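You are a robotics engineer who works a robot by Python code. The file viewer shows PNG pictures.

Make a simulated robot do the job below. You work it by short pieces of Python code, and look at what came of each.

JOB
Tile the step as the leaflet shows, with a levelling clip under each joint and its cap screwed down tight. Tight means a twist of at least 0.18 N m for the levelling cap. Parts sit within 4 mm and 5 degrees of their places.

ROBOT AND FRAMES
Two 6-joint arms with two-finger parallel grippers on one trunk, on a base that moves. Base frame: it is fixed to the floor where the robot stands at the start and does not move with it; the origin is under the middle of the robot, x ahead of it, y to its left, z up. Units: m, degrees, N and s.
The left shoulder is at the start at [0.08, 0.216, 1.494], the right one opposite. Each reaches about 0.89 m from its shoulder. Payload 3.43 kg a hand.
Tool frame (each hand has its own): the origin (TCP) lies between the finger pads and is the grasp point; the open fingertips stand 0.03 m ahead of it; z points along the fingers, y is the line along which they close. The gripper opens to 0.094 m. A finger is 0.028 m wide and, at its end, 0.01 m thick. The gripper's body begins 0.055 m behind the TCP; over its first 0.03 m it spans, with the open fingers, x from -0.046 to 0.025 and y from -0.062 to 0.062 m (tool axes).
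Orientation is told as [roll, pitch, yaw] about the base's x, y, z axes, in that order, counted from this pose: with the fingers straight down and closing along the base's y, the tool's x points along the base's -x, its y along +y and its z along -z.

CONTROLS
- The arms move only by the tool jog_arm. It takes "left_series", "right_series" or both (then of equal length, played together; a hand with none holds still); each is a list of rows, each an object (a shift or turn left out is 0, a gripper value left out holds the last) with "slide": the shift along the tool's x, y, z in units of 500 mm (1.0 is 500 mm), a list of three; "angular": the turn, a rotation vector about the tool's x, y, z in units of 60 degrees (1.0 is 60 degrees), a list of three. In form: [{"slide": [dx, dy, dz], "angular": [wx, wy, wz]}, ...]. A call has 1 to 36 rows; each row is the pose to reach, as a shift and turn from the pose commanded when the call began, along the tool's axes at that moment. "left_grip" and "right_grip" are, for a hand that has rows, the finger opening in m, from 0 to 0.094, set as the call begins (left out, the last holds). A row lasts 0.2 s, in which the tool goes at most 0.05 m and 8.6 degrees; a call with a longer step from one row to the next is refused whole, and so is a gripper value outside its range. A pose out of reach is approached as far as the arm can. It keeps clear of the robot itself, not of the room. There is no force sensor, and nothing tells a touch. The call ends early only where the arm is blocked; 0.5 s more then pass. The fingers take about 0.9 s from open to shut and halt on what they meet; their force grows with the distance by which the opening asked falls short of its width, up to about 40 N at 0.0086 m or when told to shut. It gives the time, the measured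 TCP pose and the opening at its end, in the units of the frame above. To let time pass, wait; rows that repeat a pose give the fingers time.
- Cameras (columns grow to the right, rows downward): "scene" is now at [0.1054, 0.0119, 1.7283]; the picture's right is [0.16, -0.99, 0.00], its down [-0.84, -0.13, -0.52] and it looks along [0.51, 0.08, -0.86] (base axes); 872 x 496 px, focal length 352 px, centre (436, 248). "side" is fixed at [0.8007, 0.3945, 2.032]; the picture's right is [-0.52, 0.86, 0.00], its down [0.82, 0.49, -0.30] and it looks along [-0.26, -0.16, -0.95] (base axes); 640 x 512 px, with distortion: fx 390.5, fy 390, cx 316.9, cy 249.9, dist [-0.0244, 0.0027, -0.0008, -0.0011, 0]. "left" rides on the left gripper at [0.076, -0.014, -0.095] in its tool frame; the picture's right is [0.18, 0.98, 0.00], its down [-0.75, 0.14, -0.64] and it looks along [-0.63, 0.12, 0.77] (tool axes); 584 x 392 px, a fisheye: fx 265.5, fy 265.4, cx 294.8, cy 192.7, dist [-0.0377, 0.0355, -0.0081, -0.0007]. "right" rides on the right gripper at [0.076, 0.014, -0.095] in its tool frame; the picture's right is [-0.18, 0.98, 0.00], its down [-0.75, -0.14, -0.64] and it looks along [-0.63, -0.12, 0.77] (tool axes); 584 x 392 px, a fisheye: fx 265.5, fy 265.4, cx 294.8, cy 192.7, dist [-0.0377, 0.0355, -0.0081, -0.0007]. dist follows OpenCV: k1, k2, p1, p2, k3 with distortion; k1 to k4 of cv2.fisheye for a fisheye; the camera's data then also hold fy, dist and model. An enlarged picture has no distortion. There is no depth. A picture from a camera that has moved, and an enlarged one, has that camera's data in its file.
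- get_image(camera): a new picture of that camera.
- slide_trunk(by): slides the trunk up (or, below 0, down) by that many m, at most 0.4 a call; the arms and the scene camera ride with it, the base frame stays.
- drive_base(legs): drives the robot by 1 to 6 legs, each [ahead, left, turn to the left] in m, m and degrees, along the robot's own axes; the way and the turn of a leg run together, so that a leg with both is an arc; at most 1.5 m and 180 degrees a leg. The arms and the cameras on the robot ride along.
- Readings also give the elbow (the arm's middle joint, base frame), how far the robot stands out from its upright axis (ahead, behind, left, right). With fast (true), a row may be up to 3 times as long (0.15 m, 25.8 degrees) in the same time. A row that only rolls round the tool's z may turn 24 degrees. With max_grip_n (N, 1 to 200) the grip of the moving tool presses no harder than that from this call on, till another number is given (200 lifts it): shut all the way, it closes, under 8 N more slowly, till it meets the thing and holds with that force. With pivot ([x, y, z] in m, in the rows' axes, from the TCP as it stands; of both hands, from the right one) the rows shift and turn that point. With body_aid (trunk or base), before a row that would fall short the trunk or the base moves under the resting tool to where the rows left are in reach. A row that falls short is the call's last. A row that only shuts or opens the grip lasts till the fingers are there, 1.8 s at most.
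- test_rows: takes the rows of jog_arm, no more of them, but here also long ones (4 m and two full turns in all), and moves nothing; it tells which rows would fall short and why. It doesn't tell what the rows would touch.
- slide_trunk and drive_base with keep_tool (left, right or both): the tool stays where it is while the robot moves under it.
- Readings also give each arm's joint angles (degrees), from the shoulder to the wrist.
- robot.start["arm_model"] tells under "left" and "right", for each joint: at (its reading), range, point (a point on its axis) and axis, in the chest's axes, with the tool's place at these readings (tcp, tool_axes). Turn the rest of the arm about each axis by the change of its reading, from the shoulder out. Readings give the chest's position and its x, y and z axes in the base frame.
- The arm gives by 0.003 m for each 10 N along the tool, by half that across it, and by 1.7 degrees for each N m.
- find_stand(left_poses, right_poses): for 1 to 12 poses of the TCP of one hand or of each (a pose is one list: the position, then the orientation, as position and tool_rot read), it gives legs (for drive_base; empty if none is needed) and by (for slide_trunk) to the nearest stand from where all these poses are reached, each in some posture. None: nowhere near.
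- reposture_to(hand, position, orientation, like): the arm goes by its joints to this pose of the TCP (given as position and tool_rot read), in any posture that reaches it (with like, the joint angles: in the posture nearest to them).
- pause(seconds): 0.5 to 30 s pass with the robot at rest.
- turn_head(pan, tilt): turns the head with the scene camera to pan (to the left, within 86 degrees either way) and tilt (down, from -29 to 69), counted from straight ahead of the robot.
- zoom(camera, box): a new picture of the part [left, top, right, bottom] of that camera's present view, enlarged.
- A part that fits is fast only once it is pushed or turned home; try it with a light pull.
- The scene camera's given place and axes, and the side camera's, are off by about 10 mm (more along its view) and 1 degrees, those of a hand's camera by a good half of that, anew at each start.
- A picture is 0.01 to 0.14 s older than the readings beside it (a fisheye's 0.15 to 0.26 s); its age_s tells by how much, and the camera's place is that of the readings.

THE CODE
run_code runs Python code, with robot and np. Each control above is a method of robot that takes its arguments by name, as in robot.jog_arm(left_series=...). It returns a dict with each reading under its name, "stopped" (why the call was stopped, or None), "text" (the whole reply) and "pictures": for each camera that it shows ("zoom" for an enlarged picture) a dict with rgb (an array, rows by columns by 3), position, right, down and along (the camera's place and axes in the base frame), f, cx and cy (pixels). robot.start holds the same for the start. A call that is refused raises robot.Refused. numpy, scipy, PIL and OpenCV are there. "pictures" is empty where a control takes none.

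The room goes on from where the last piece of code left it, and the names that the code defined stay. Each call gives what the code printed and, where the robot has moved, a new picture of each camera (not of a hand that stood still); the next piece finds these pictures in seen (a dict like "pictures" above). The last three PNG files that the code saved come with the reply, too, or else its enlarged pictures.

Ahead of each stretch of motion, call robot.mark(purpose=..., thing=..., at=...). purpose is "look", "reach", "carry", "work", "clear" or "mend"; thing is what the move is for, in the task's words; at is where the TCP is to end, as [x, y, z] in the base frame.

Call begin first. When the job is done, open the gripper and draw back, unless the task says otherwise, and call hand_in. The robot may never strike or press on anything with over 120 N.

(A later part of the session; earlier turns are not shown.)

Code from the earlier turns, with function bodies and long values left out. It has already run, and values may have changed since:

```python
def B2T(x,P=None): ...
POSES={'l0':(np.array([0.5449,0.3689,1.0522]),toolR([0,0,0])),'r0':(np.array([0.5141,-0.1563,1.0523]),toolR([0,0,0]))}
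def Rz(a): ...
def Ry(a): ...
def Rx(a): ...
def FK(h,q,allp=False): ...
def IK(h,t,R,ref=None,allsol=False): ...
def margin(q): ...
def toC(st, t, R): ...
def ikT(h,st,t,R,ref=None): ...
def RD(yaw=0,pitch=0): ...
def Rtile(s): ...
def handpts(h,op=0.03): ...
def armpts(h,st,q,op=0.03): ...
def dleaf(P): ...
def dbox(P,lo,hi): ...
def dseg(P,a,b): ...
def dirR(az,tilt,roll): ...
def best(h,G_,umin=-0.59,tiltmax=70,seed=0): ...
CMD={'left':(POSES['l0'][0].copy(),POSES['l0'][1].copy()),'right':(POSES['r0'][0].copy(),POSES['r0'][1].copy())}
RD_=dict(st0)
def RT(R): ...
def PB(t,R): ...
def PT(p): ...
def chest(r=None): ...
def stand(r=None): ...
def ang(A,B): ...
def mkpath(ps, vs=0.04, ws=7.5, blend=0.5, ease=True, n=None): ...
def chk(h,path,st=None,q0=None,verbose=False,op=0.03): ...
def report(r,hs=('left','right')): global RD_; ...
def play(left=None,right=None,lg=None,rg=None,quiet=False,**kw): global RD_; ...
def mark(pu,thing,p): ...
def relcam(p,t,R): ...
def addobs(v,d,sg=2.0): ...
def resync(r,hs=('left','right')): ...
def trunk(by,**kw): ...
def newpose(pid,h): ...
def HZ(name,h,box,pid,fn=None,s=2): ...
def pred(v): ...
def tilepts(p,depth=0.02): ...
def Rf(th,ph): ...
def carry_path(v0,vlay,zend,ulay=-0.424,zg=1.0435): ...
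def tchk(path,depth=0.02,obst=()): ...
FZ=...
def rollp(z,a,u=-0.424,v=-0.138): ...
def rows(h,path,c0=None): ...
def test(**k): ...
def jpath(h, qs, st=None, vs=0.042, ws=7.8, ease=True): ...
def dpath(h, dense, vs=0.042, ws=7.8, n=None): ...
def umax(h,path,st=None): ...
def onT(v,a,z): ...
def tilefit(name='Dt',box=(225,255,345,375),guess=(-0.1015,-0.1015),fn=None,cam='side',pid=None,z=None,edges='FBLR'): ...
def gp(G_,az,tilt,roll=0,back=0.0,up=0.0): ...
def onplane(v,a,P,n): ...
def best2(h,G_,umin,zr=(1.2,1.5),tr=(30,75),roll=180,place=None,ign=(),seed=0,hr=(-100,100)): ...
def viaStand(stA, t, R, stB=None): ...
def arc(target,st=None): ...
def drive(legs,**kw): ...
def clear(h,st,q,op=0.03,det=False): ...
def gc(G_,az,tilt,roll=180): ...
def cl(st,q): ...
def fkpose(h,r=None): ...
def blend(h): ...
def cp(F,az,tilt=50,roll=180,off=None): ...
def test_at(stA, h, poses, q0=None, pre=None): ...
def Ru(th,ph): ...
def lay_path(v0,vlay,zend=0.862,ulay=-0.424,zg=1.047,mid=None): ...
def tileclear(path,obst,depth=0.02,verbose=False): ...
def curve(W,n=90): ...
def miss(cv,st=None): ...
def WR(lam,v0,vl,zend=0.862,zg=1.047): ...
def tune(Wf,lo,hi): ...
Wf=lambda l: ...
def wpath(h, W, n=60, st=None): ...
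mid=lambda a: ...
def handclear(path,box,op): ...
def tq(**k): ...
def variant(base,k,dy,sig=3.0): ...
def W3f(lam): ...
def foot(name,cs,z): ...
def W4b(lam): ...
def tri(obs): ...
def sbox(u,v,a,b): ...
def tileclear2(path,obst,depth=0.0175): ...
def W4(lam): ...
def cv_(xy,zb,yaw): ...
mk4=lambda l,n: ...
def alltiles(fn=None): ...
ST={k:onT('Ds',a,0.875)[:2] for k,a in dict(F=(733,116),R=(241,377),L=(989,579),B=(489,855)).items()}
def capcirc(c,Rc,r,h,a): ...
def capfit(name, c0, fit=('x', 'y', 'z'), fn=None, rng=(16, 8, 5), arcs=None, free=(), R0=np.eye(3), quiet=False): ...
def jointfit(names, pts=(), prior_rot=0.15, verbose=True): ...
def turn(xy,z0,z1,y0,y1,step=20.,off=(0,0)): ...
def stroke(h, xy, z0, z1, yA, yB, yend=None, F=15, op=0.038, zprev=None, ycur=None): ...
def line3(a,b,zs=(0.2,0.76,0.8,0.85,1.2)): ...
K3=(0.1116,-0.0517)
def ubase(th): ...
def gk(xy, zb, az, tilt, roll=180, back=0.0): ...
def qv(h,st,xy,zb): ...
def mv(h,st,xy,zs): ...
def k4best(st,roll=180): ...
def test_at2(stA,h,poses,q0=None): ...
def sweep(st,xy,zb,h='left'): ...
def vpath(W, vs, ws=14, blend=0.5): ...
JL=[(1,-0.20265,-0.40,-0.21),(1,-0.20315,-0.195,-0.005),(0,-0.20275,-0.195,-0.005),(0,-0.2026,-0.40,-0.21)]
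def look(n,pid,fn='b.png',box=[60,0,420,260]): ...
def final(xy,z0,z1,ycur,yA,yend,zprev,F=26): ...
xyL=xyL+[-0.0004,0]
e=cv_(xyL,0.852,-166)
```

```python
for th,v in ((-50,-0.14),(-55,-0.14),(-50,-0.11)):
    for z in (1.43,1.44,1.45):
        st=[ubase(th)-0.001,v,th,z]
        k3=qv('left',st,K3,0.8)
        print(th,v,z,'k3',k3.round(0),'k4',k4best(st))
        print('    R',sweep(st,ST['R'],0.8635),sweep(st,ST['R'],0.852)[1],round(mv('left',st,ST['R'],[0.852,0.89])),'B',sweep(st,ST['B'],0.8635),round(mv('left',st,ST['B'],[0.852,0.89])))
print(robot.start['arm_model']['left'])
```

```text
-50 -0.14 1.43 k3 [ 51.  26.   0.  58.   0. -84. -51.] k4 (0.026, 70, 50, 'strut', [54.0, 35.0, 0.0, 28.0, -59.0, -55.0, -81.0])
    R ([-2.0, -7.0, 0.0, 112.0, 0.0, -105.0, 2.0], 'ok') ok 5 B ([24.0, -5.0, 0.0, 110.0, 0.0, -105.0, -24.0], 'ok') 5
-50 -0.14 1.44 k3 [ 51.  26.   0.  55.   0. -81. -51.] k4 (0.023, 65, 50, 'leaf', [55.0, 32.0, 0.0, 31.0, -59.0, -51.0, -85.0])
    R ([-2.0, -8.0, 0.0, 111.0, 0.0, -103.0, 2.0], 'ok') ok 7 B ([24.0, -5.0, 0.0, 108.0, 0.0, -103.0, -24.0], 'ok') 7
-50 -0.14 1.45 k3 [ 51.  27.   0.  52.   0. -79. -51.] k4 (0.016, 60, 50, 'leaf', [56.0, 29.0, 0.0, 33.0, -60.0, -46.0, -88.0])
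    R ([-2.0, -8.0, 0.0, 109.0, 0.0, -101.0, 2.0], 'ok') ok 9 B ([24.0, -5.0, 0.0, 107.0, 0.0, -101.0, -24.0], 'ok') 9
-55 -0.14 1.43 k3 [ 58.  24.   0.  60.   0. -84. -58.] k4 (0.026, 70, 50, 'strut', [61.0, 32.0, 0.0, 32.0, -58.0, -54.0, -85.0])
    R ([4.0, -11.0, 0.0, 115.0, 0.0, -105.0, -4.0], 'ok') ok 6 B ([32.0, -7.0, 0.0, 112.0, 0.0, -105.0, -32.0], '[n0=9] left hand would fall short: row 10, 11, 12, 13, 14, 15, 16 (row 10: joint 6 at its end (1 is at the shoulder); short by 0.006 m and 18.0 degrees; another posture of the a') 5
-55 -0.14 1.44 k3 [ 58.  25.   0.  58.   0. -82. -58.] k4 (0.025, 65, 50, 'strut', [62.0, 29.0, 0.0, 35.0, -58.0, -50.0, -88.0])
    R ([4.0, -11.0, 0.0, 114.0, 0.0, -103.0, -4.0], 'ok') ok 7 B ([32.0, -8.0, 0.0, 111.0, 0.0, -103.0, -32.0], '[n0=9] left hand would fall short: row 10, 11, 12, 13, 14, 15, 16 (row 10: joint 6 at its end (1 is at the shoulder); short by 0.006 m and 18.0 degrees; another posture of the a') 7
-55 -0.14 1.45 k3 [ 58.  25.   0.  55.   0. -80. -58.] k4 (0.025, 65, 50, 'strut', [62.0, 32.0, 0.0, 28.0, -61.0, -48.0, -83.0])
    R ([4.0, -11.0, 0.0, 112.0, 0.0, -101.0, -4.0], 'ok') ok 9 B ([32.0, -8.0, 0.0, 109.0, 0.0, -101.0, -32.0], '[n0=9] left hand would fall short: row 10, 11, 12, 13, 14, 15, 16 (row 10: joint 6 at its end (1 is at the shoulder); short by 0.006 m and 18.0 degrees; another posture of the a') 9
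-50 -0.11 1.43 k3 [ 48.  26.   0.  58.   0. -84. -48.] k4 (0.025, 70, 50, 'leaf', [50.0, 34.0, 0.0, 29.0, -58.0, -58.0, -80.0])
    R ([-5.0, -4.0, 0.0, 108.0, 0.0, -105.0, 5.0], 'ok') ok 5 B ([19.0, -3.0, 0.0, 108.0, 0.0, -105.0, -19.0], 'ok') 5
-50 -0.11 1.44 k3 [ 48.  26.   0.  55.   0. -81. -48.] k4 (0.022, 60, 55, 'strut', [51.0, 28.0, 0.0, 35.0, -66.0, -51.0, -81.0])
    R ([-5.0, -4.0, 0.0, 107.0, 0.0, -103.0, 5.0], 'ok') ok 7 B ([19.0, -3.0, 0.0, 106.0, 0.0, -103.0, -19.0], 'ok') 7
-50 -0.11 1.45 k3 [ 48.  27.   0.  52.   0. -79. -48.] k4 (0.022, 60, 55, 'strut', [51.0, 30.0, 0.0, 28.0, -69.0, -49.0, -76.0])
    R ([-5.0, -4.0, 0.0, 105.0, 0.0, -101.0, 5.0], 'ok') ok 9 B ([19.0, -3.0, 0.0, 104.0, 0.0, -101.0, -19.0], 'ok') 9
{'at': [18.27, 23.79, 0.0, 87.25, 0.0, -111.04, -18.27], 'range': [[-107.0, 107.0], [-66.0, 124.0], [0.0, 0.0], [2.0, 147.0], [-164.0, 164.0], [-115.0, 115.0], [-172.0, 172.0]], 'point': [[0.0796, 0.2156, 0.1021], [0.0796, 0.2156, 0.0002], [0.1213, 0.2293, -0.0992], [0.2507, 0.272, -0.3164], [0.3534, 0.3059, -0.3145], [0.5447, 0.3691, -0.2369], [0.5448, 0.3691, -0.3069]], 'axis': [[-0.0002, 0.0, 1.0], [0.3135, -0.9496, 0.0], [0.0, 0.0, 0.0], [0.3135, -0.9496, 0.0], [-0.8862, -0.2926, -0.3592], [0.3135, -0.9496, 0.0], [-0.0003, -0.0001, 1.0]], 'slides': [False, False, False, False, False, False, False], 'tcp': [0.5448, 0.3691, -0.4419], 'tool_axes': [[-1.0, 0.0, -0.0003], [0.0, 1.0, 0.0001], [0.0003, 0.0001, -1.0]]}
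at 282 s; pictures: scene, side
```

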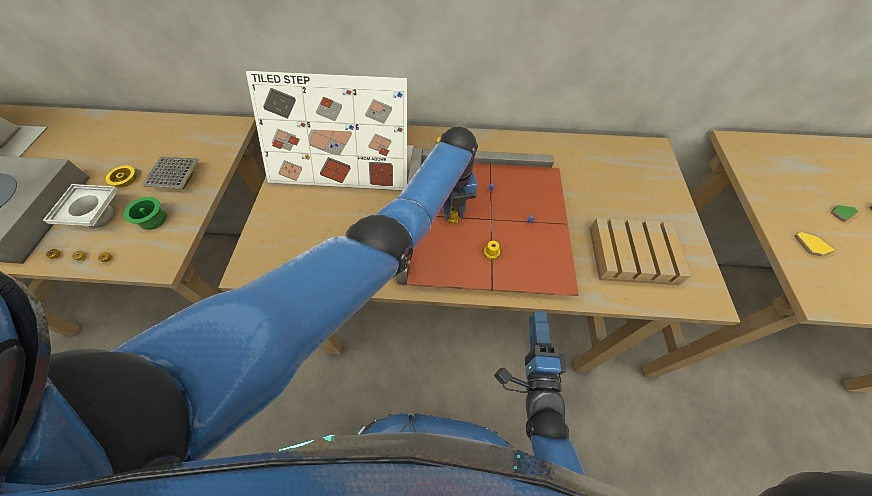

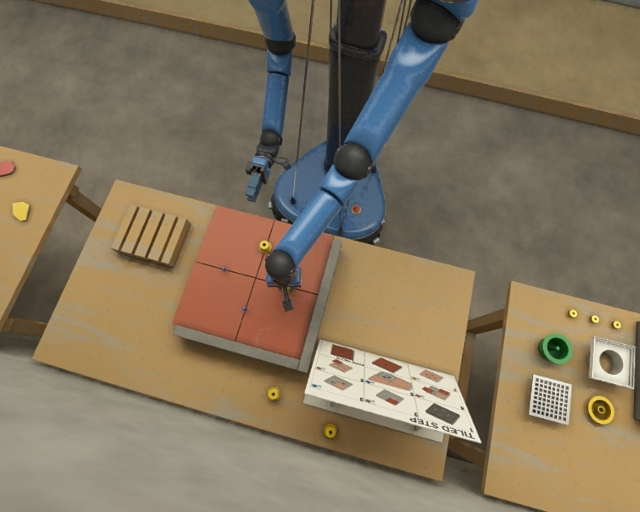

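```python
SB=[-0.607,-0.14,-50,1.43]
for s in 'RB':
    print(s)
    for az in range(-120,121,15):
        sol=IK('left',*toC(SB,*gk(ST[s],0.8635,az,50,180)),allsol=True)
        if sol:
            print('  ',az,[(q.round(0).tolist(),round(margin(q)),round(float(min(v for k,v in clear('left',SB,q,0.03,True).items() if k not in('k3','k4'))),3)) for q in sol[:2]])
st0=stand(); leg=arc(SB); print(leg)
qR=np.array(RD_['right_joint angles']); qL=np.array(RD_['left_joint angles'])
for a in np.linspace(0,1,6):
    th=st0[2]+leg[2]*a; 
    xs=np.linspace(0,a,50); d=sum((Rz(st0[2]+leg[2]*x)@np.array([leg[0],leg[1],0]))*a/50 for x in xs)
    st=[st0[0]+d[0],st0[1]+d[1],th,1.43]
    print(np.round(st,3),round(ubase(th),3),{k:round(float(v),3) for k,v in clear('right',st,qR,0.03,True).items()},{k:round(float(v),3) for k,v in clear('left',st,qL,0.046,True).items()})
print(RD_['text'])
```

```text
R
   -120 [([32.0, -10.0, 0.0, 101.0, 50.0, -100.0, 83.0], 15, 0.112), ([32.0, -10.0, 0.0, 101.0, -130.0, 100.0, -97.0], 15, 0.112)]
   -105 [([33.0, -17.0, 0.0, 107.0, 50.0, -88.0, 91.0], 27, 0.117), ([33.0, -17.0, 0.0, 107.0, -130.0, 88.0, -89.0], 27, 0.117)]
   -90 [([31.0, -24.0, 0.0, 112.0, 49.0, -74.0, 101.0], 35, 0.118), ([31.0, -24.0, 0.0, 112.0, -131.0, 74.0, -79.0], 33, 0.118)]
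   -75 [([23.0, -31.0, 0.0, 116.0, 44.0, -56.0, 116.0], 31, 0.119), ([23.0, -31.0, 0.0, 116.0, -136.0, 56.0, -64.0], 28, 0.119)]
   -60 [([8.0, -35.0, 0.0, 118.0, 24.0, -37.0, 149.0], 23, 0.12), ([8.0, -35.0, 0.0, 118.0, -156.0, 37.0, -31.0], 8, 0.12)]
   -45 [([-11.0, -35.0, 0.0, 118.0, -21.0, -36.0, -152.0], 20, 0.12), ([-11.0, -35.0, 0.0, 118.0, 159.0, 36.0, 28.0], 5, 0.12)]
   -30 [([-27.0, -31.0, 0.0, 116.0, -43.0, -54.0, -117.0], 31, 0.119), ([-27.0, -31.0, 0.0, 116.0, 137.0, 54.0, 63.0], 27, 0.119)]
   -15 [([-34.0, -25.0, 0.0, 112.0, -49.0, -73.0, -102.0], 35, 0.118), ([-34.0, -25.0, 0.0, 112.0, 131.0, 73.0, 78.0], 33, 0.118)]
   0 [([-37.0, -18.0, 0.0, 108.0, -50.0, -87.0, -92.0], 28, 0.117), ([-37.0, -18.0, 0.0, 108.0, 130.0, 87.0, 88.0], 28, 0.117)]
   15 [([-36.0, -11.0, 0.0, 102.0, -50.0, -99.0, -84.0], 16, 0.112), ([-36.0, -11.0, 0.0, 102.0, 130.0, 99.0, 96.0], 16, 0.112)]
   30 [([-34.0, -4.0, 0.0, 95.0, -48.0, -109.0, -75.0], 6, 0.111), ([-34.0, -4.0, 0.0, 95.0, 132.0, 109.0, 105.0], 6, 0.111)]
   45 [([-30.0, 3.0, 0.0, 88.0, -44.0, -116.0, -66.0], -1, 0.114), ([-30.0, 3.0, 0.0, 88.0, 136.0, 116.0, 114.0], -1, 0.114)]
   60 [([-26.0, 8.0, 0.0, 81.0, -39.0, -123.0, -56.0], -8, 0.117), ([-26.0, 8.0, 0.0, 81.0, 141.0, 123.0, 124.0], -8, 0.117)]
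   75 [([-21.0, 13.0, 0.0, 74.0, -33.0, -127.0, -45.0], -12, 0.12), ([-21.0, 13.0, 0.0, 74.0, 147.0, 127.0, 135.0], -12, 0.12)]
   90 [([-16.0, 17.0, 0.0, 69.0, -25.0, -131.0, -33.0], -16, 0.122), ([-16.0, 17.0, 0.0, 69.0, 155.0, 131.0, 147.0], -16, 0.122)]
   105 [([-10.0, 20.0, 0.0, 64.0, -15.0, -133.0, -20.0], -18, 0.123), ([-10.0, 20.0, 0.0, 64.0, 165.0, 133.0, 160.0], -18, 0.123)]
   120 [([-5.0, 22.0, 0.0, 62.0, -5.0, -133.0, -7.0], -18, 0.122), ([-5.0, 22.0, 0.0, 62.0, 175.0, 133.0, 173.0], -18, 0.122)]
B
   -120 [([52.0, 3.0, 0.0, 87.0, 46.0, -114.0, 69.0], 1, 0.055), ([52.0, 3.0, 0.0, 87.0, -134.0, 114.0, -111.0], 1, 0.055)]
   -105 [([55.0, -3.0, 0.0, 94.0, 48.0, -106.0, 78.0], 9, 0.062), ([55.0, -3.0, 0.0, 94.0, -132.0, 106.0, -102.0], 9, 0.062)]
   -90 [([57.0, -10.0, 0.0, 101.0, 50.0, -96.0, 86.0], 19, 0.073), ([57.0, -10.0, 0.0, 101.0, -130.0, 96.0, -94.0], 19, 0.073)]
   -75 [([57.0, -17.0, 0.0, 107.0, 50.0, -84.0, 95.0], 31, 0.079), ([57.0, -17.0, 0.0, 107.0, -130.0, 84.0, -85.0], 31, 0.079)]
   -60 [([53.0, -24.0, 0.0, 112.0, 47.0, -68.0, 106.0], 35, 0.079), ([53.0, -24.0, 0.0, 112.0, -133.0, 68.0, -74.0], 31, 0.079)]
   -45 [([44.0, -30.0, 0.0, 115.0, 39.0, -50.0, 125.0], 32, 0.081), ([44.0, -30.0, 0.0, 115.0, -141.0, 50.0, -55.0], 23, 0.081)]
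   -30 [([29.0, -33.0, 0.0, 117.0, 12.0, -35.0, 164.0], 8, 0.084), ([29.0, -33.0, 0.0, 117.0, -168.0, 35.0, -16.0], -4, 0.084)]
   -15 [([11.0, -32.0, 0.0, 116.0, -28.0, -40.0, -142.0], 30, 0.088), ([11.0, -32.0, 0.0, 116.0, 152.0, 40.0, 38.0], 12, 0.088)]
   0 [([-1.0, -27.0, 0.0, 114.0, -44.0, -59.0, -115.0], 33, 0.092), ([-1.0, -27.0, 0.0, 114.0, 136.0, 59.0, 65.0], 28, 0.092)]
   15 [([-7.0, -21.0, 0.0, 110.0, -49.0, -76.0, -101.0], 37, 0.088), ([-7.0, -21.0, 0.0, 110.0, 131.0, 76.0, 79.0], 33, 0.088)]
   30 [([-9.0, -14.0, 0.0, 105.0, -50.0, -90.0, -91.0], 25, 0.084), ([-9.0, -14.0, 0.0, 105.0, 130.0, 90.0, 89.0], 25, 0.084)]
   45 [([-8.0, -7.0, 0.0, 98.0, -49.0, -101.0, -82.0], 14, 0.081), ([-8.0, -7.0, 0.0, 98.0, 131.0, 101.0, 98.0], 14, 0.081)]
   60 [([-5.0, -0.0, 0.0, 91.0, -47.0, -110.0, -74.0], 5, 0.079), ([-5.0, -0.0, 0.0, 91.0, 133.0, 110.0, 106.0], 5, 0.079)]
   75 [([-2.0, 6.0, 0.0, 83.0, -44.0, -117.0, -64.0], -2, 0.079), ([-2.0, 6.0, 0.0, 83.0, 136.0, 117.0, 116.0], -2, 0.079)]
   90 [([2.0, 12.0, 0.0, 76.0, -38.0, -123.0, -53.0], -8, 0.073), ([2.0, 12.0, 0.0, 76.0, 142.0, 123.0, 127.0], -8, 0.073)]
   105 [([7.0, 17.0, 0.0, 69.0, -31.0, -127.0, -42.0], -12, 0.062), ([7.0, 17.0, 0.0, 69.0, 149.0, 127.0, 138.0], -12, 0.062)]
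   120 [([12.0, 21.0, 0.0, 63.0, -22.0, -130.0, -29.0], -15, 0.055), ([12.0, 21.0, 0.0, 63.0, 158.0, 130.0, 151.0], -15, 0.055)]
[0.2582465709991565, 0.08157947097615566, -45.32068651189248]
[-0.867 -0.095 -4.679  1.43 ] -0.582 {'leaf': 0.51, 'wall': 0.685, 'kerb': 0.282, 'strut': 0.631, 'k4': 0.742, 'rack': 0.353, 'elbow-bed': 0.275, 'k3': 0.604} {'leaf': 0.169, 'wall': 0.33, 'kerb': 0.082, 'strut': 0.22, 'k4': 0.381, 'rack': 0.499, 'elbow-bed': 0.235, 'k3': 0.289}
[ -0.813  -0.087 -13.743   1.43 ] -0.585 {'leaf': 0.534, 'wall': 0.669, 'kerb': 0.29, 'strut': 0.655, 'k4': 0.76, 'rack': 0.299, 'elbow-bed': 0.257, 'k3': 0.612} {'leaf': 0.22, 'wall': 0.281, 'kerb': 0.15, 'strut': 0.292, 'k4': 0.414, 'rack': 0.404, 'elbow-bed': 0.235, 'k3': 0.28}
[ -0.759  -0.088 -22.808   1.43 ] -0.594 {'leaf': 0.553, 'wall': 0.661, 'kerb': 0.311, 'strut': 0.668, 'k4': 0.788, 'rack': 0.245, 'elbow-bed': 0.241, 'k3': 0.633} {'leaf': 0.312, 'wall': 0.25, 'kerb': 0.124, 'strut': 0.388, 'k4': 0.485, 'rack': 0.304, 'elbow-bed': 0.235, 'k3': 0.313}
[ -0.706  -0.097 -31.872   1.43 ] -0.602 {'leaf': 0.565, 'wall': 0.662, 'kerb': 0.341, 'strut': 0.68, 'k4': 0.795, 'rack': 0.196, 'elbow-bed': 0.228, 'k3': 0.656} {'leaf': 0.404, 'wall': 0.238, 'kerb': 0.109, 'strut': 0.455, 'k4': 0.566, 'rack': 0.199, 'elbow-bed': 0.235, 'k3': 0.383}
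[ -0.655  -0.115 -40.936   1.43 ] -0.606 {'leaf': 0.585, 'wall': 0.671, 'kerb': 0.378, 'strut': 0.702, 'k4': 0.812, 'rack': 0.158, 'elbow-bed': 0.218, 'k3': 0.666} {'leaf': 0.434, 'wall': 0.245, 'kerb': 0.151, 'strut': 0.487, 'k4': 0.647, 'rack': 0.092, 'elbow-bed': 0.242, 'k3': 0.475}
[ -0.607  -0.14  -50.      1.43 ] -0.606 {'leaf': 0.615, 'wall': 0.69, 'kerb': 0.42, 'strut': 0.731, 'k4': 0.837, 'rack': 0.137, 'elbow-bed': 0.211, 'k3': 0.684} {'leaf': 0.468, 'wall': 0.27, 'kerb': 0.244, 'strut': 0.526, 'k4': 0.684, 'rack': -0.002, 'elbow-bed': 0.251, 'k3': 0.546}
time_s: 282.1
left_position: [0.628, 0.1818, 0.8956]
left_tool_rot: [0.0, -0.2, -148.7]
left_opening: 0.0253
left_joint angles: [-16.1, 48.0, 0.0, 37.0, 0.0, -85.2, -144.7]
left_elbow: [0.3131, 0.2032, 1.1632]
right_position: [0.4128, -0.0953, 0.85]
right_tool_rot: [90.1, 0.0, -73.4]
right_opening: 0.0278
right_joint angles: [-10.3, -28.5, 0.0, 87.6, 11.2, 31.5, 80.5]
right_elbow: [-0.0169, -0.2488, 1.0421]
left joints allow a turn about the tool's z of: [20.0, -310.0]
trunk travel left (down, up): [-0.711, 0.129]
robot x, y, heading: [-0.0112, -0.0001, 12.2]
stands out: [0.758, 0.358, 0.38, 0.346]
chest position: [-0.0109, -0.004, 1.3787]
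chest axes: [[0.9778, 0.2093, 0.0006], [-0.2093, 0.9778, 0.0001], [-0.0006, -0.0002, 1.0]]
head pan, tilt: [8.9, 58.8]
at 282 s; pictures: none, as the robot has not moved
```

```python
up=cv_(xyL,0.852+0.051,-166)
mark('clear','levelling cap',up)
play(left=[CMD['left']],lg=0.046,quiet=True)
print(RD_['left_opening'])
if RD_['left_opening']>0.04:
    trunk(0.051)
```

```text
0.0457
left cmdT [-0.2025 -0.1012  0.946 ] read-cmd [ 1.6 -0.5 -1. ] rot [-0.02  0.1  -0.06] fk-cmd [ 0.5 -0.3  0.3] [0.04 0.13 0.02] open 0.0457 q [-16.1, 48.1, 0.0, 37.0, 0.0, -85.2, -145.2]
right cmdT [-0.49   -0.3043  0.8997] read-cmd [ 3.4 -1.2 -1.3] rot [-0.   -0.   -0.16] fk-cmd [ 2.7 -1.  -0.8] [ 0.05 -0.   -0.13] open 0.0278 q [-10.2, -28.5, 0.0, 87.6, 10.9, 31.4, 80.7]
t 284.1 stand [-0.8665 -0.0945 -4.6805  1.4297]
at 284 s; pictures: scene, right, left, side
```

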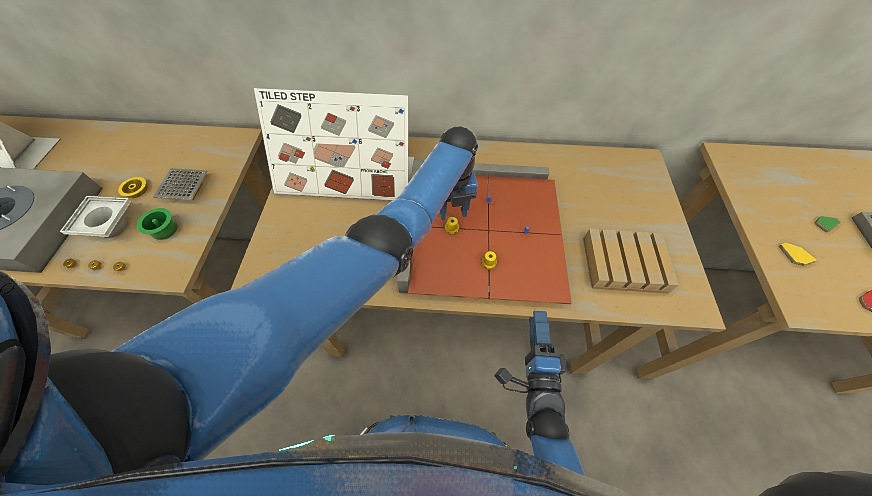

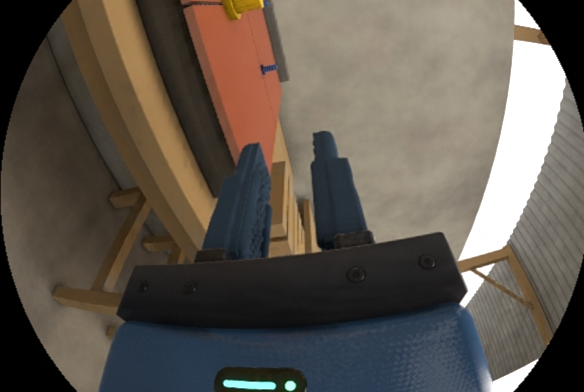

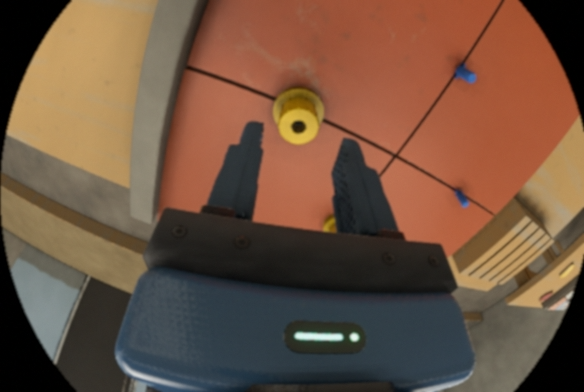

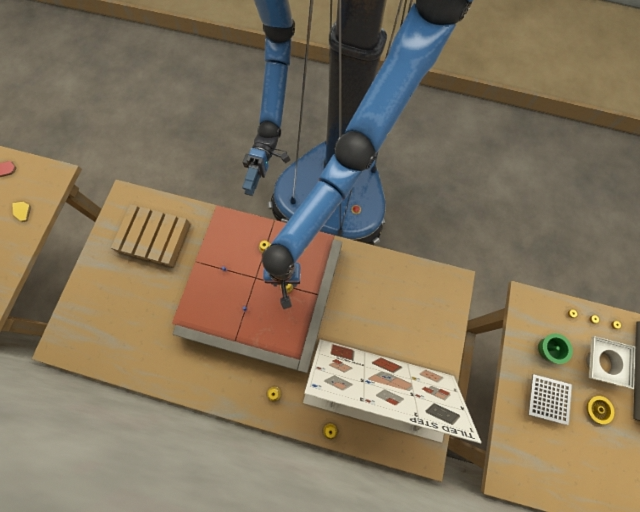

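```python
mark('reach','levelling cap',PB((-0.146,-0.62,0.946),RD(0)))
r=drive([arc([-0.608,-0.14,-50])])
print(r['text'])
```

```text
left cmdT [-0.1519 -0.6226  0.9446] read-cmd [ 0.3 -0.5  0.4] rot [ 0.13 -0.08  0.02] fk-cmd [-0.3  0.5 -0.4] [0. 0. 0.] open 0.0457 q [-16.2, 48.1, 0.0, 36.9, 0.0, -85.0, -145.1]
right cmdT [-0.4962 -0.5601  0.8986] read-cmd [ 0.3 -0.8  0.2] rot [-0.09 -0.17 -0.04] fk-cmd [-0.3  0.8 -0.2] [0. 0. 0.] open 0.0278 q [-10.3, -28.6, 0.0, 87.8, 11.1, 31.3, 80.5]
t 286.8 stand [ -0.61    -0.1416 -50.383    1.4291]
[0.2467, 0.0299, -33.2]
time_s: 286.8
left_position: [0.8263, -0.3033, 0.945]
left_tool_rot: [-0.2, -0.1, 165.1]
left_opening: 0.0457
left_joint angles: [-16.2, 48.1, 0.0, 36.9, 0.0, -85.0, -145.1]
left_elbow: [0.6214, -0.0627, 1.2151]
right_position: [0.4787, -0.343, 0.8988]
right_tool_rot: [90.1, 0.1, -119.1]
right_opening: 0.0278
right_joint angles: [-10.3, -28.6, 0.0, 87.8, 11.1, 31.3, 80.5]
right_elbow: [0.0653, -0.1392, 1.0966]
trunk travel left (down, up): [-0.761, 0.079]
robot x, y, heading: [0.2467, 0.0299, -33.2]
stands out: [0.761, 0.373, 0.369, 0.37]
chest position: [0.2486, 0.0256, 1.4291]
chest axes: [[0.8327, -0.5537, -0.0019], [0.5537, 0.8327, 0.0002], [0.0015, -0.0013, 1.0]]
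head pan, tilt: [8.9, 58.8]
at 287 s; pictures: scene, right, left, side
```

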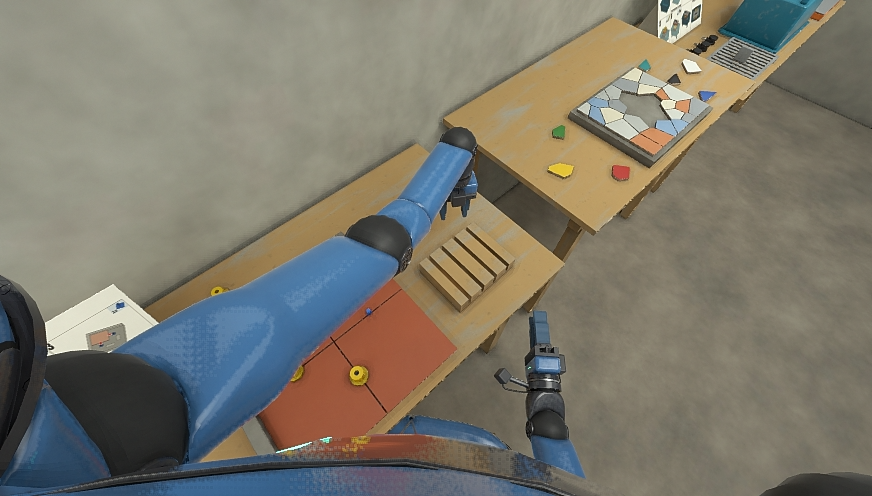

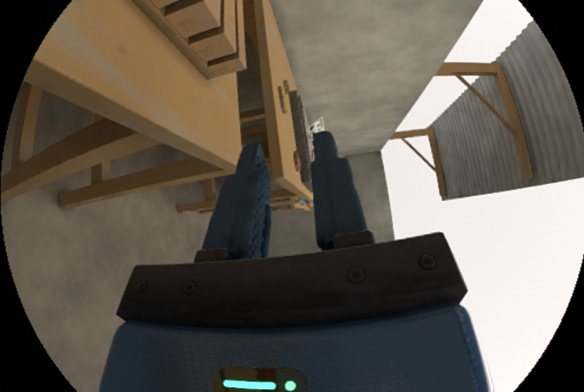

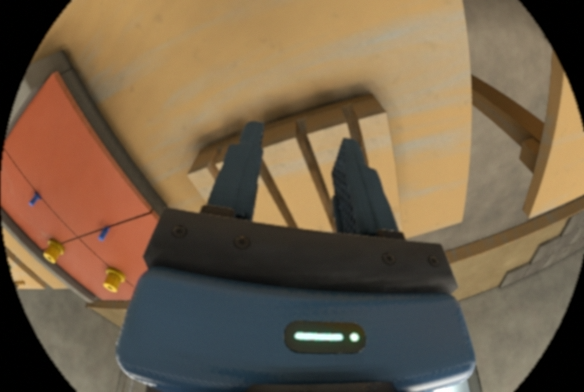

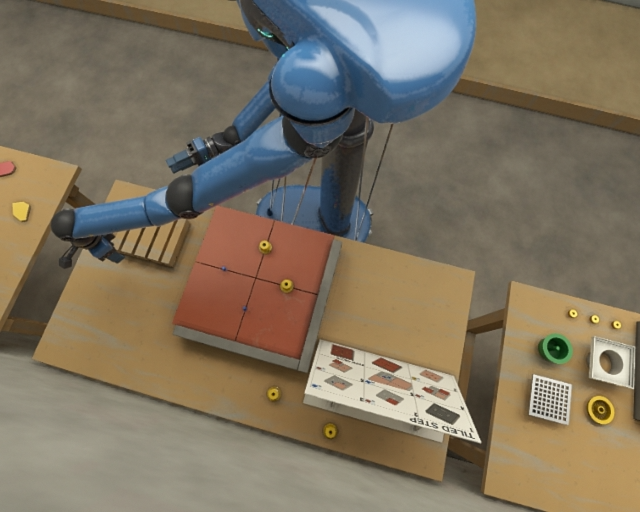

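```python
alltiles('a.png')
FZ('sz1','side',[212,236,302,322],'b.png')
FZ('sz2','side',[255,375,350,450],'c.png')
```

```text
Dt4 {'F': (-0.4038, -0.16, 24), 'B': (-0.2043, 0.04, 24), 'L': (-0.2045, -0.03, 19), 'R': (-0.4051, 0.01, 14)} centre [-0.304, -0.3048]
Dt2 {'F': (-0.2009, -0.01, 24), 'B': (-0.0022, 0.05, 23), 'L': (-0.2048, -0.03, 23), 'R': (-0.4053, -0.21, 5)} centre [-0.1016, -0.305]
Dt3 {'F': (-0.4036, 0.03, 24), 'B': (-0.2044, 0.03, 18), 'L': (-0.0039, -0.56, 23), 'R': (-0.2008, -0.05, 21)} centre [-0.304, -0.1023]
Dt1 {'F': (-0.2007, -0.04, 19), 'B': (-0.0022, -0.07, 24), 'L': (-0.0046, -0.2, 24), 'R': (-0.2017, -0.1, 24)} centre [-0.1014, -0.1031]
at 287 s; pictures: a.png, b.png, c.png
```

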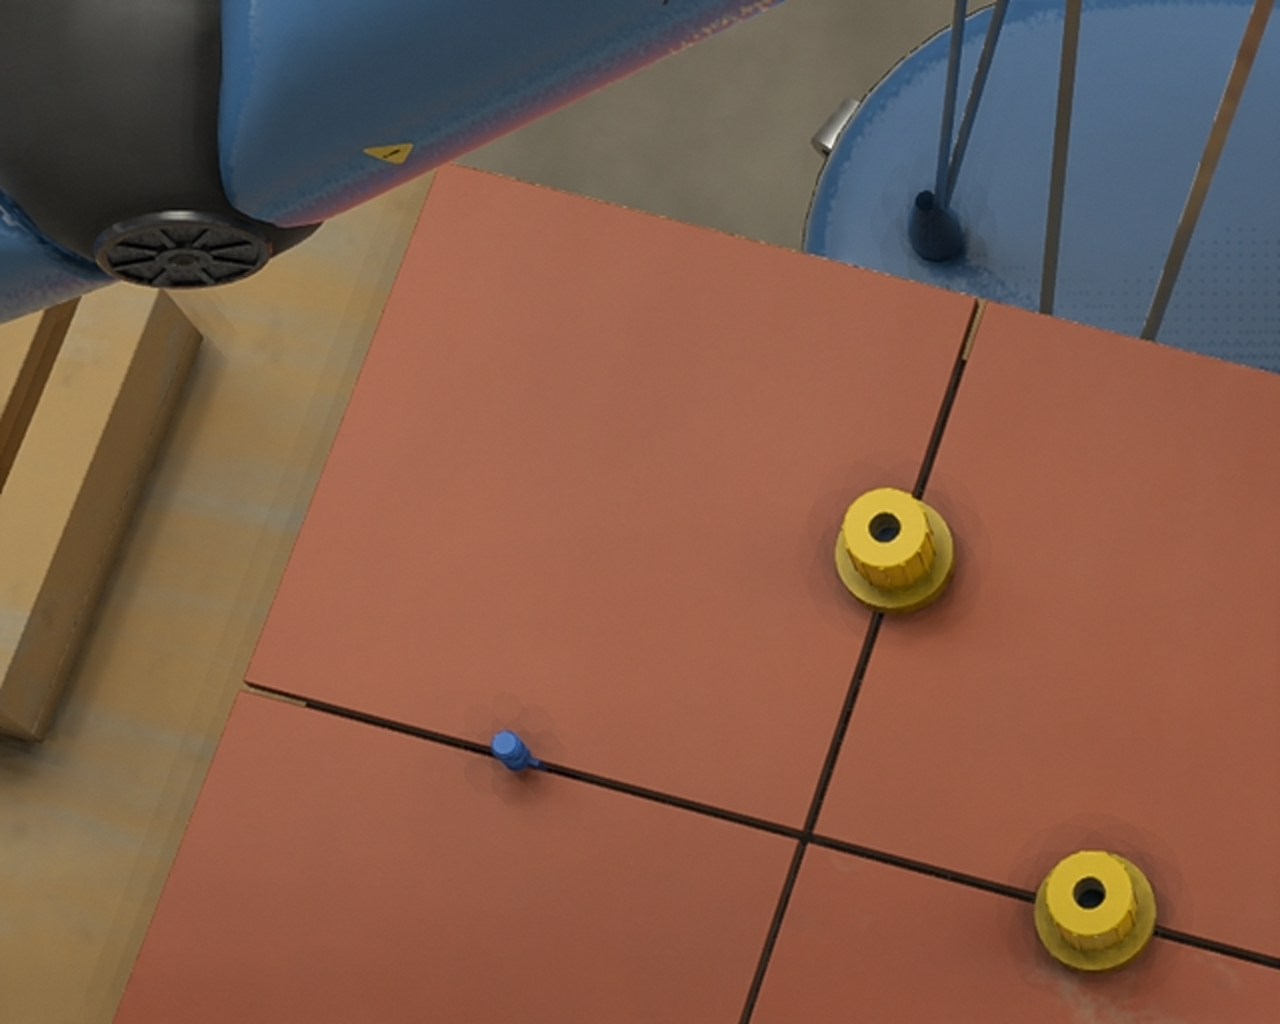

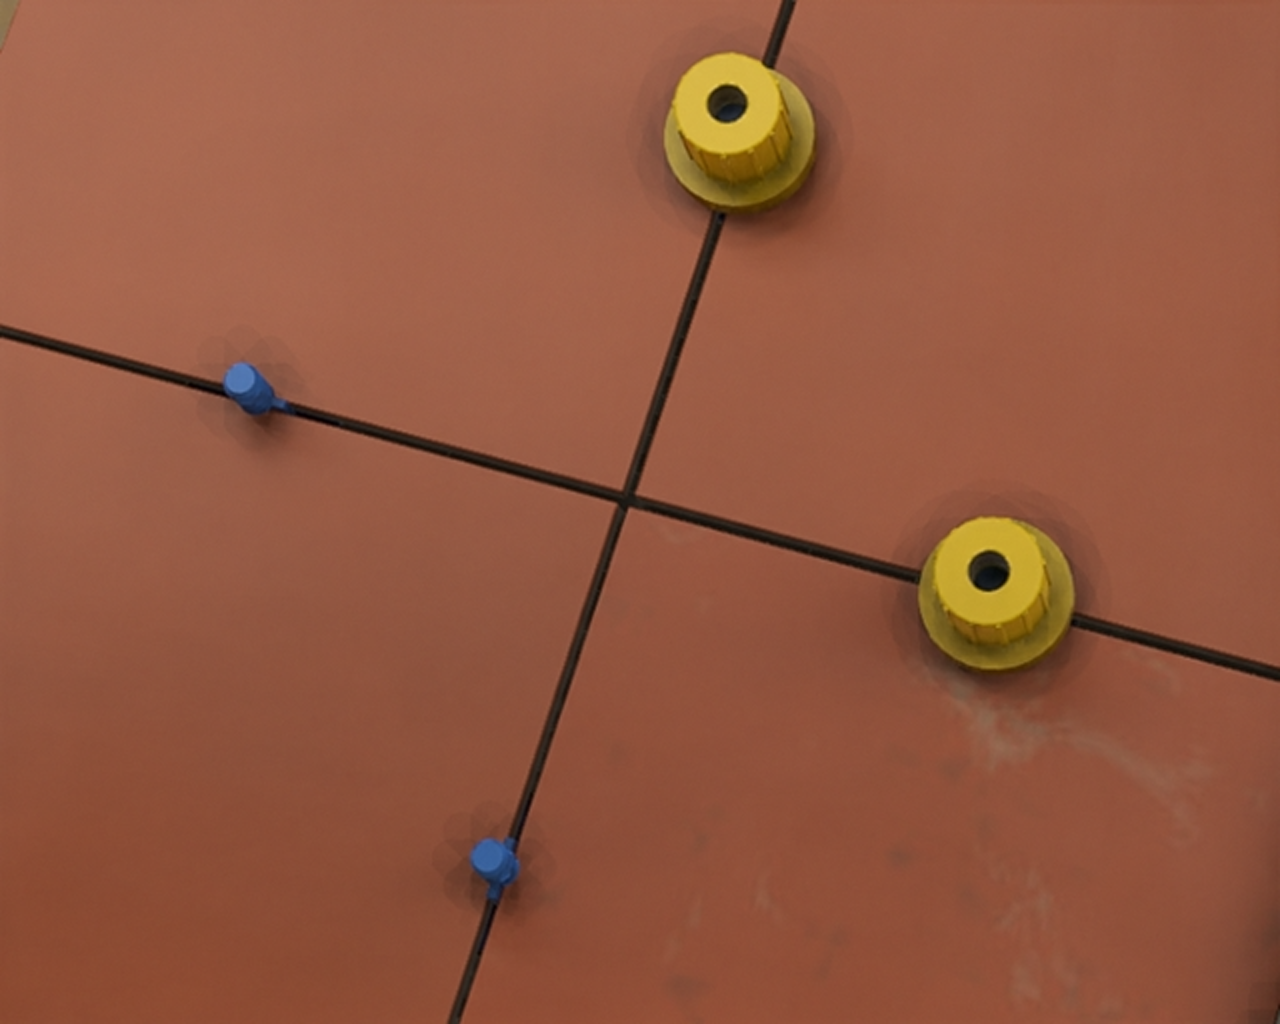

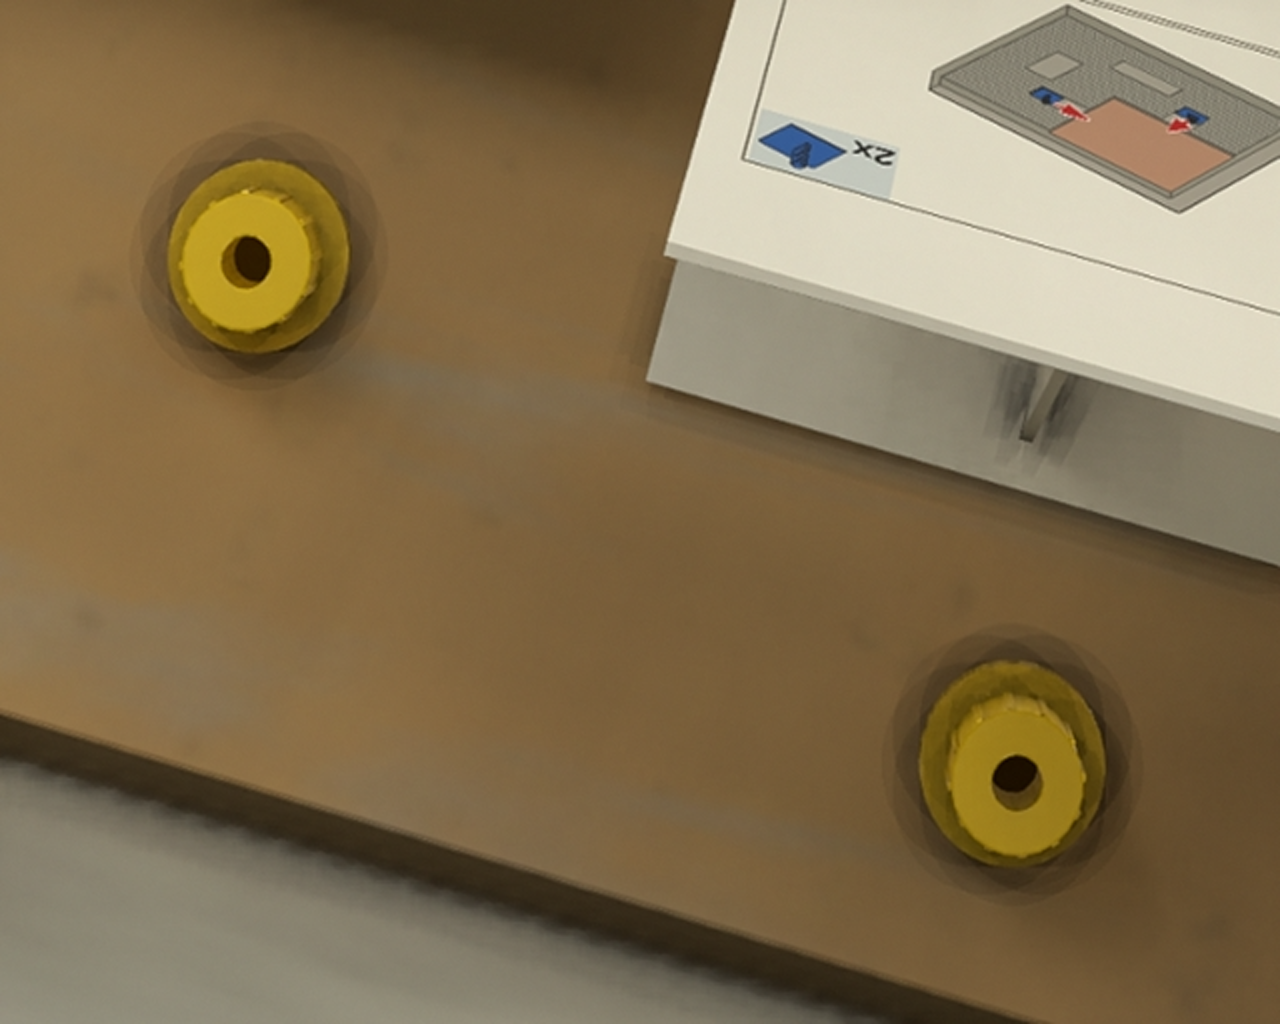

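```python
print('R',onT('sz1',(240,378),0.875),'B',onT('sz1',(489,857),0.875),'F',onT('sz1',(727,103),0.886),'L',onT('sz1',(988,570),0.886))
print('K3',onT('sz2',(246,261),0.834),'K4',onT('sz2',(1017,783),0.834))
print(JL, PT(CMD['left'])[1].round(3))
st=stand()
R=PT(CMD['left'])[1]; y0=np.degrees(np.arctan2(-R[1,0],-R[0,0])); print(y0, st[2]-16.2-145.1)
for yk in (0,30,60):
    W=[(-0.152,-0.6226,0.902,y0-360),(-0.0,-0.33,0.905,(y0-360+yk)/2),(K3[0],K3[1]-0.0,0.89,yk)]
    p=vpath(W,0.045,ws=8.3); print(len(p)); chk('left',p,op=0.046)
    chk('left',[cv_(K3,z,yk) for z in(0.88,0.84,0.8)],op=0.046,q0=np.array([51,26,0,58,0,-84,yk]))
```

```text
R [-0.2028 -0.3043  0.875 ] B [-0.1014 -0.2028  0.875 ] F [-0.3046 -0.2026  0.886 ] L [-0.2029 -0.1012  0.886 ]
K3 [ 0.1116 -0.0517  0.834 ] K4 [0.168  0.1356 0.834 ]
[(1, -0.20265, -0.4, -0.21), (1, -0.20315, -0.195, -0.005), (0, -0.20275, -0.195, -0.005), (0, -0.2026, -0.4, -0.21)] [[ 0.851 -0.525 -0.001]
 [-0.525 -0.851  0.002]
 [-0.002 -0.001 -1.   ]]
148.31704286379 -211.6829866737352
28
left rows 28 margin 8.9 max dq 8 {'leaf': 0.044, 'wall': 0.069, 'kerb': 0.037, 'strut': 0.135, 'k4': 0.163, 'rack': -0.004, 'elbow-bed': 0.158, 'k3': 0.066} end q [  52.   25.    0.   76.    0. -101.   -2.]
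left rows 3 margin 16.2 max dq 16 {'leaf': 0.047, 'wall': 0.069, 'kerb': 0.05, 'strut': 0.12, 'k4': 0.136, 'rack': 0.556, 'elbow-bed': 0.141, 'k3': 0.006} end q [ 52.  26.   0.  57.   0. -83.  -2.]
31
left rows 31 margin 8.9 max dq 7 {'leaf': 0.048, 'wall': 0.07, 'kerb': 0.038, 'strut': 0.138, 'k4': 0.167, 'rack': -0.003, 'elbow-bed': 0.158, 'k3': 0.067} end q [  52.   25.    0.   76.    0. -101.   28.]
left rows 3 margin 16.2 max dq 16 {'leaf': 0.049, 'wall': 0.07, 'kerb': 0.047, 'strut': 0.12, 'k4': 0.142, 'rack': 0.556, 'elbow-bed': 0.141, 'k3': 0.006} end q [ 52.  26.   0.  57.   0. -83.  28.]
35
left rows 35 margin 8.9 max dq 7 {'leaf': 0.045, 'wall': 0.061, 'kerb': 0.038, 'strut': 0.137, 'k4': 0.178, 'rack': -0.003, 'elbow-bed': 0.158, 'k3': 0.069} end q [  52.   25.    0.   76.    0. -101.   58.]
left rows 3 margin 16.2 max dq 16 {'leaf': 0.047, 'wall': 0.061, 'kerb': 0.039, 'strut': 0.124, 'k4': 0.151, 'rack': 0.553, 'elbow-bed': 0.141, 'k3': 0.006} end q [ 52.  26.   0.  57.   0. -83.  58.]
at 287 s; pictures: none, as the robot has not moved
```

```python
ST['R']=np.array([-0.2026,-0.3042]); ST['B']=np.array([-0.1016,-0.2029])
t0=PT(CMD['left'])[0]
W=[(t0[0],t0[1],t0[2]-0.043,y0-360),(0.03,-0.33,0.90,-105),(K3[0],K3[1]-0.02,0.885,-15),(K3[0],K3[1],0.865,-3),(K3[0],K3[1],0.835,0)]
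p=vpath(W,[0.045,0.045,0.02,0.015],ws=8.3); p+= [p[-1]]
chk('left',p,op=0.046)
if test(left=p):
    mark('reach','levelling cap',p[-1]); play(left=p,lg=0.046)
    HZ('k3h','left',[215,60,385,230],'l47','a.png')
```

```text
left rows 30 margin 11.6 max dq 7 {'leaf': 0.051, 'wall': 0.069, 'kerb': 0.034, 'strut': 0.125, 'k4': 0.145, 'rack': -0.004, 'elbow-bed': 0.161, 'k3': 0.021} end q [ 52.  25.   0.  66.   0. -91.  -2.]
every row is in reach
left cmdT [ 0.1116 -0.0517  0.878 ] read-cmd [-1.   0.6  0.6] rot [ 0.1  -0.2  -0.16] fk-cmd [-0.5  0.6  0.3] [ 0.01 -0.19 -0.12] open 0.0457 q [51.7, 25.0, 0.0, 65.7, 0.0, -90.5, -1.5]
t 293.5 stand [ -0.6109  -0.1397 -50.321    1.4289]
at 294 s; pictures: scene, left, side, a.png
```

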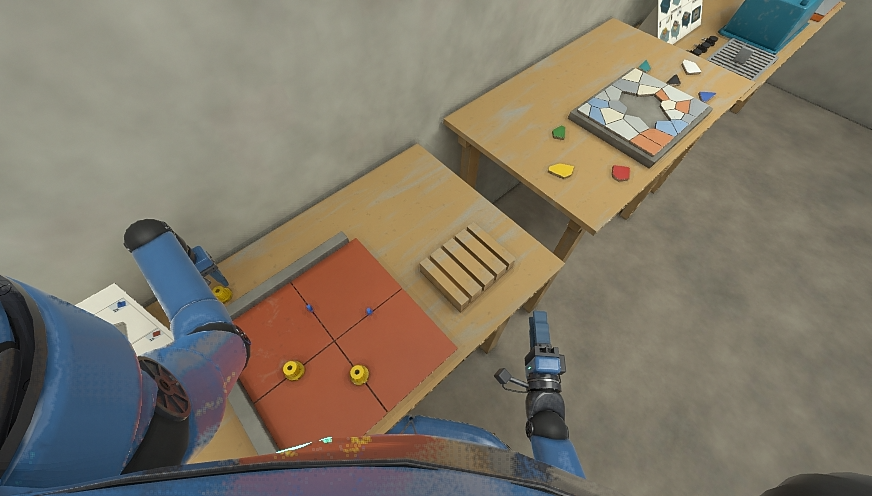

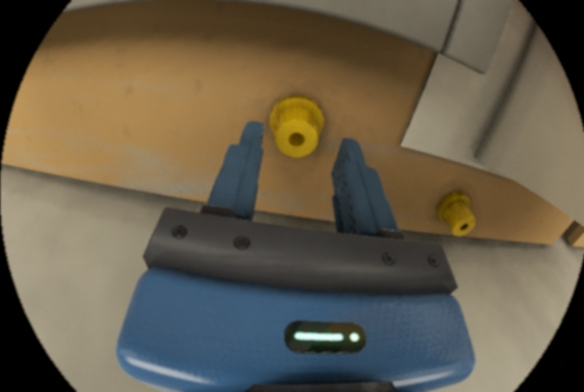

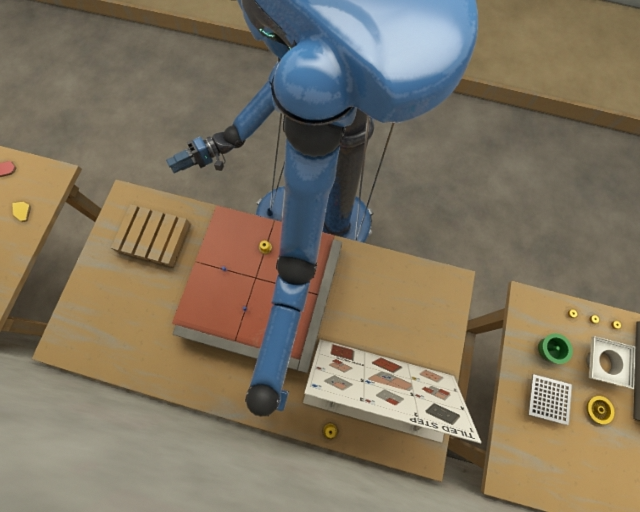

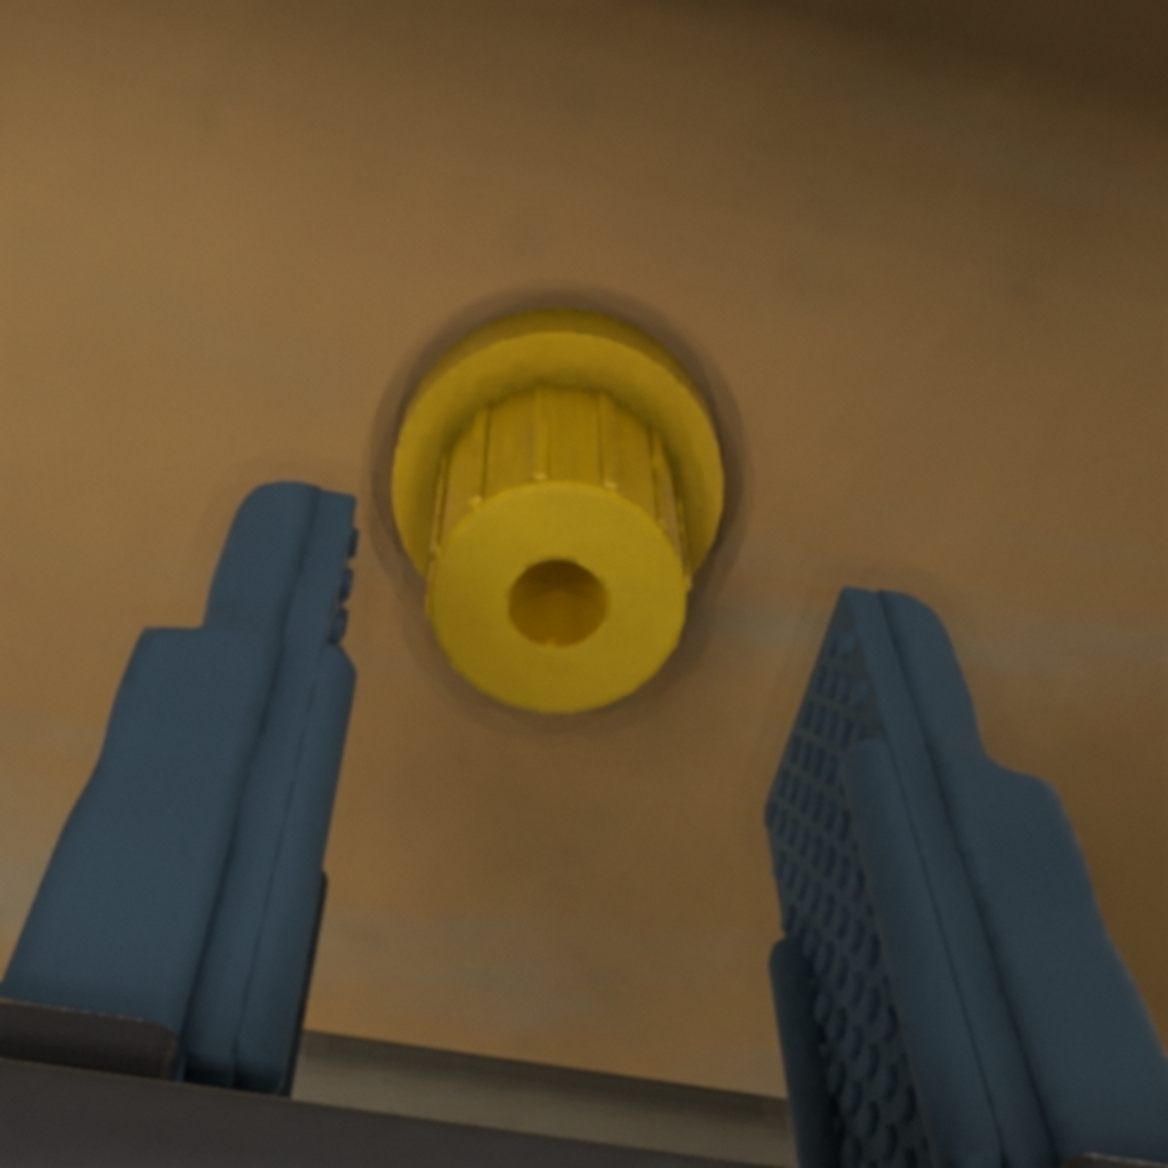

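```python
c,P=capfit('k3h',np.array([K3[0],K3[1],0.8]),fn='a.png',rng=(30,12,5))
print(PT(CMD['left'])[0], B2T(POSES['l47'][0]))
HZ('k4h','left',[370,30,560,260],'l47','b.png')
```

```text
k3h {'x': 0.1128, 'y': -0.0525, 'z': 0.799} median res 0.89
  in tool frame [-1.85 -1.47 79.61]
[ 0.1116 -0.0517  0.878 ] [ 0.1106 -0.0511  0.8786]
at 294 s; pictures: a.png, b.png
```

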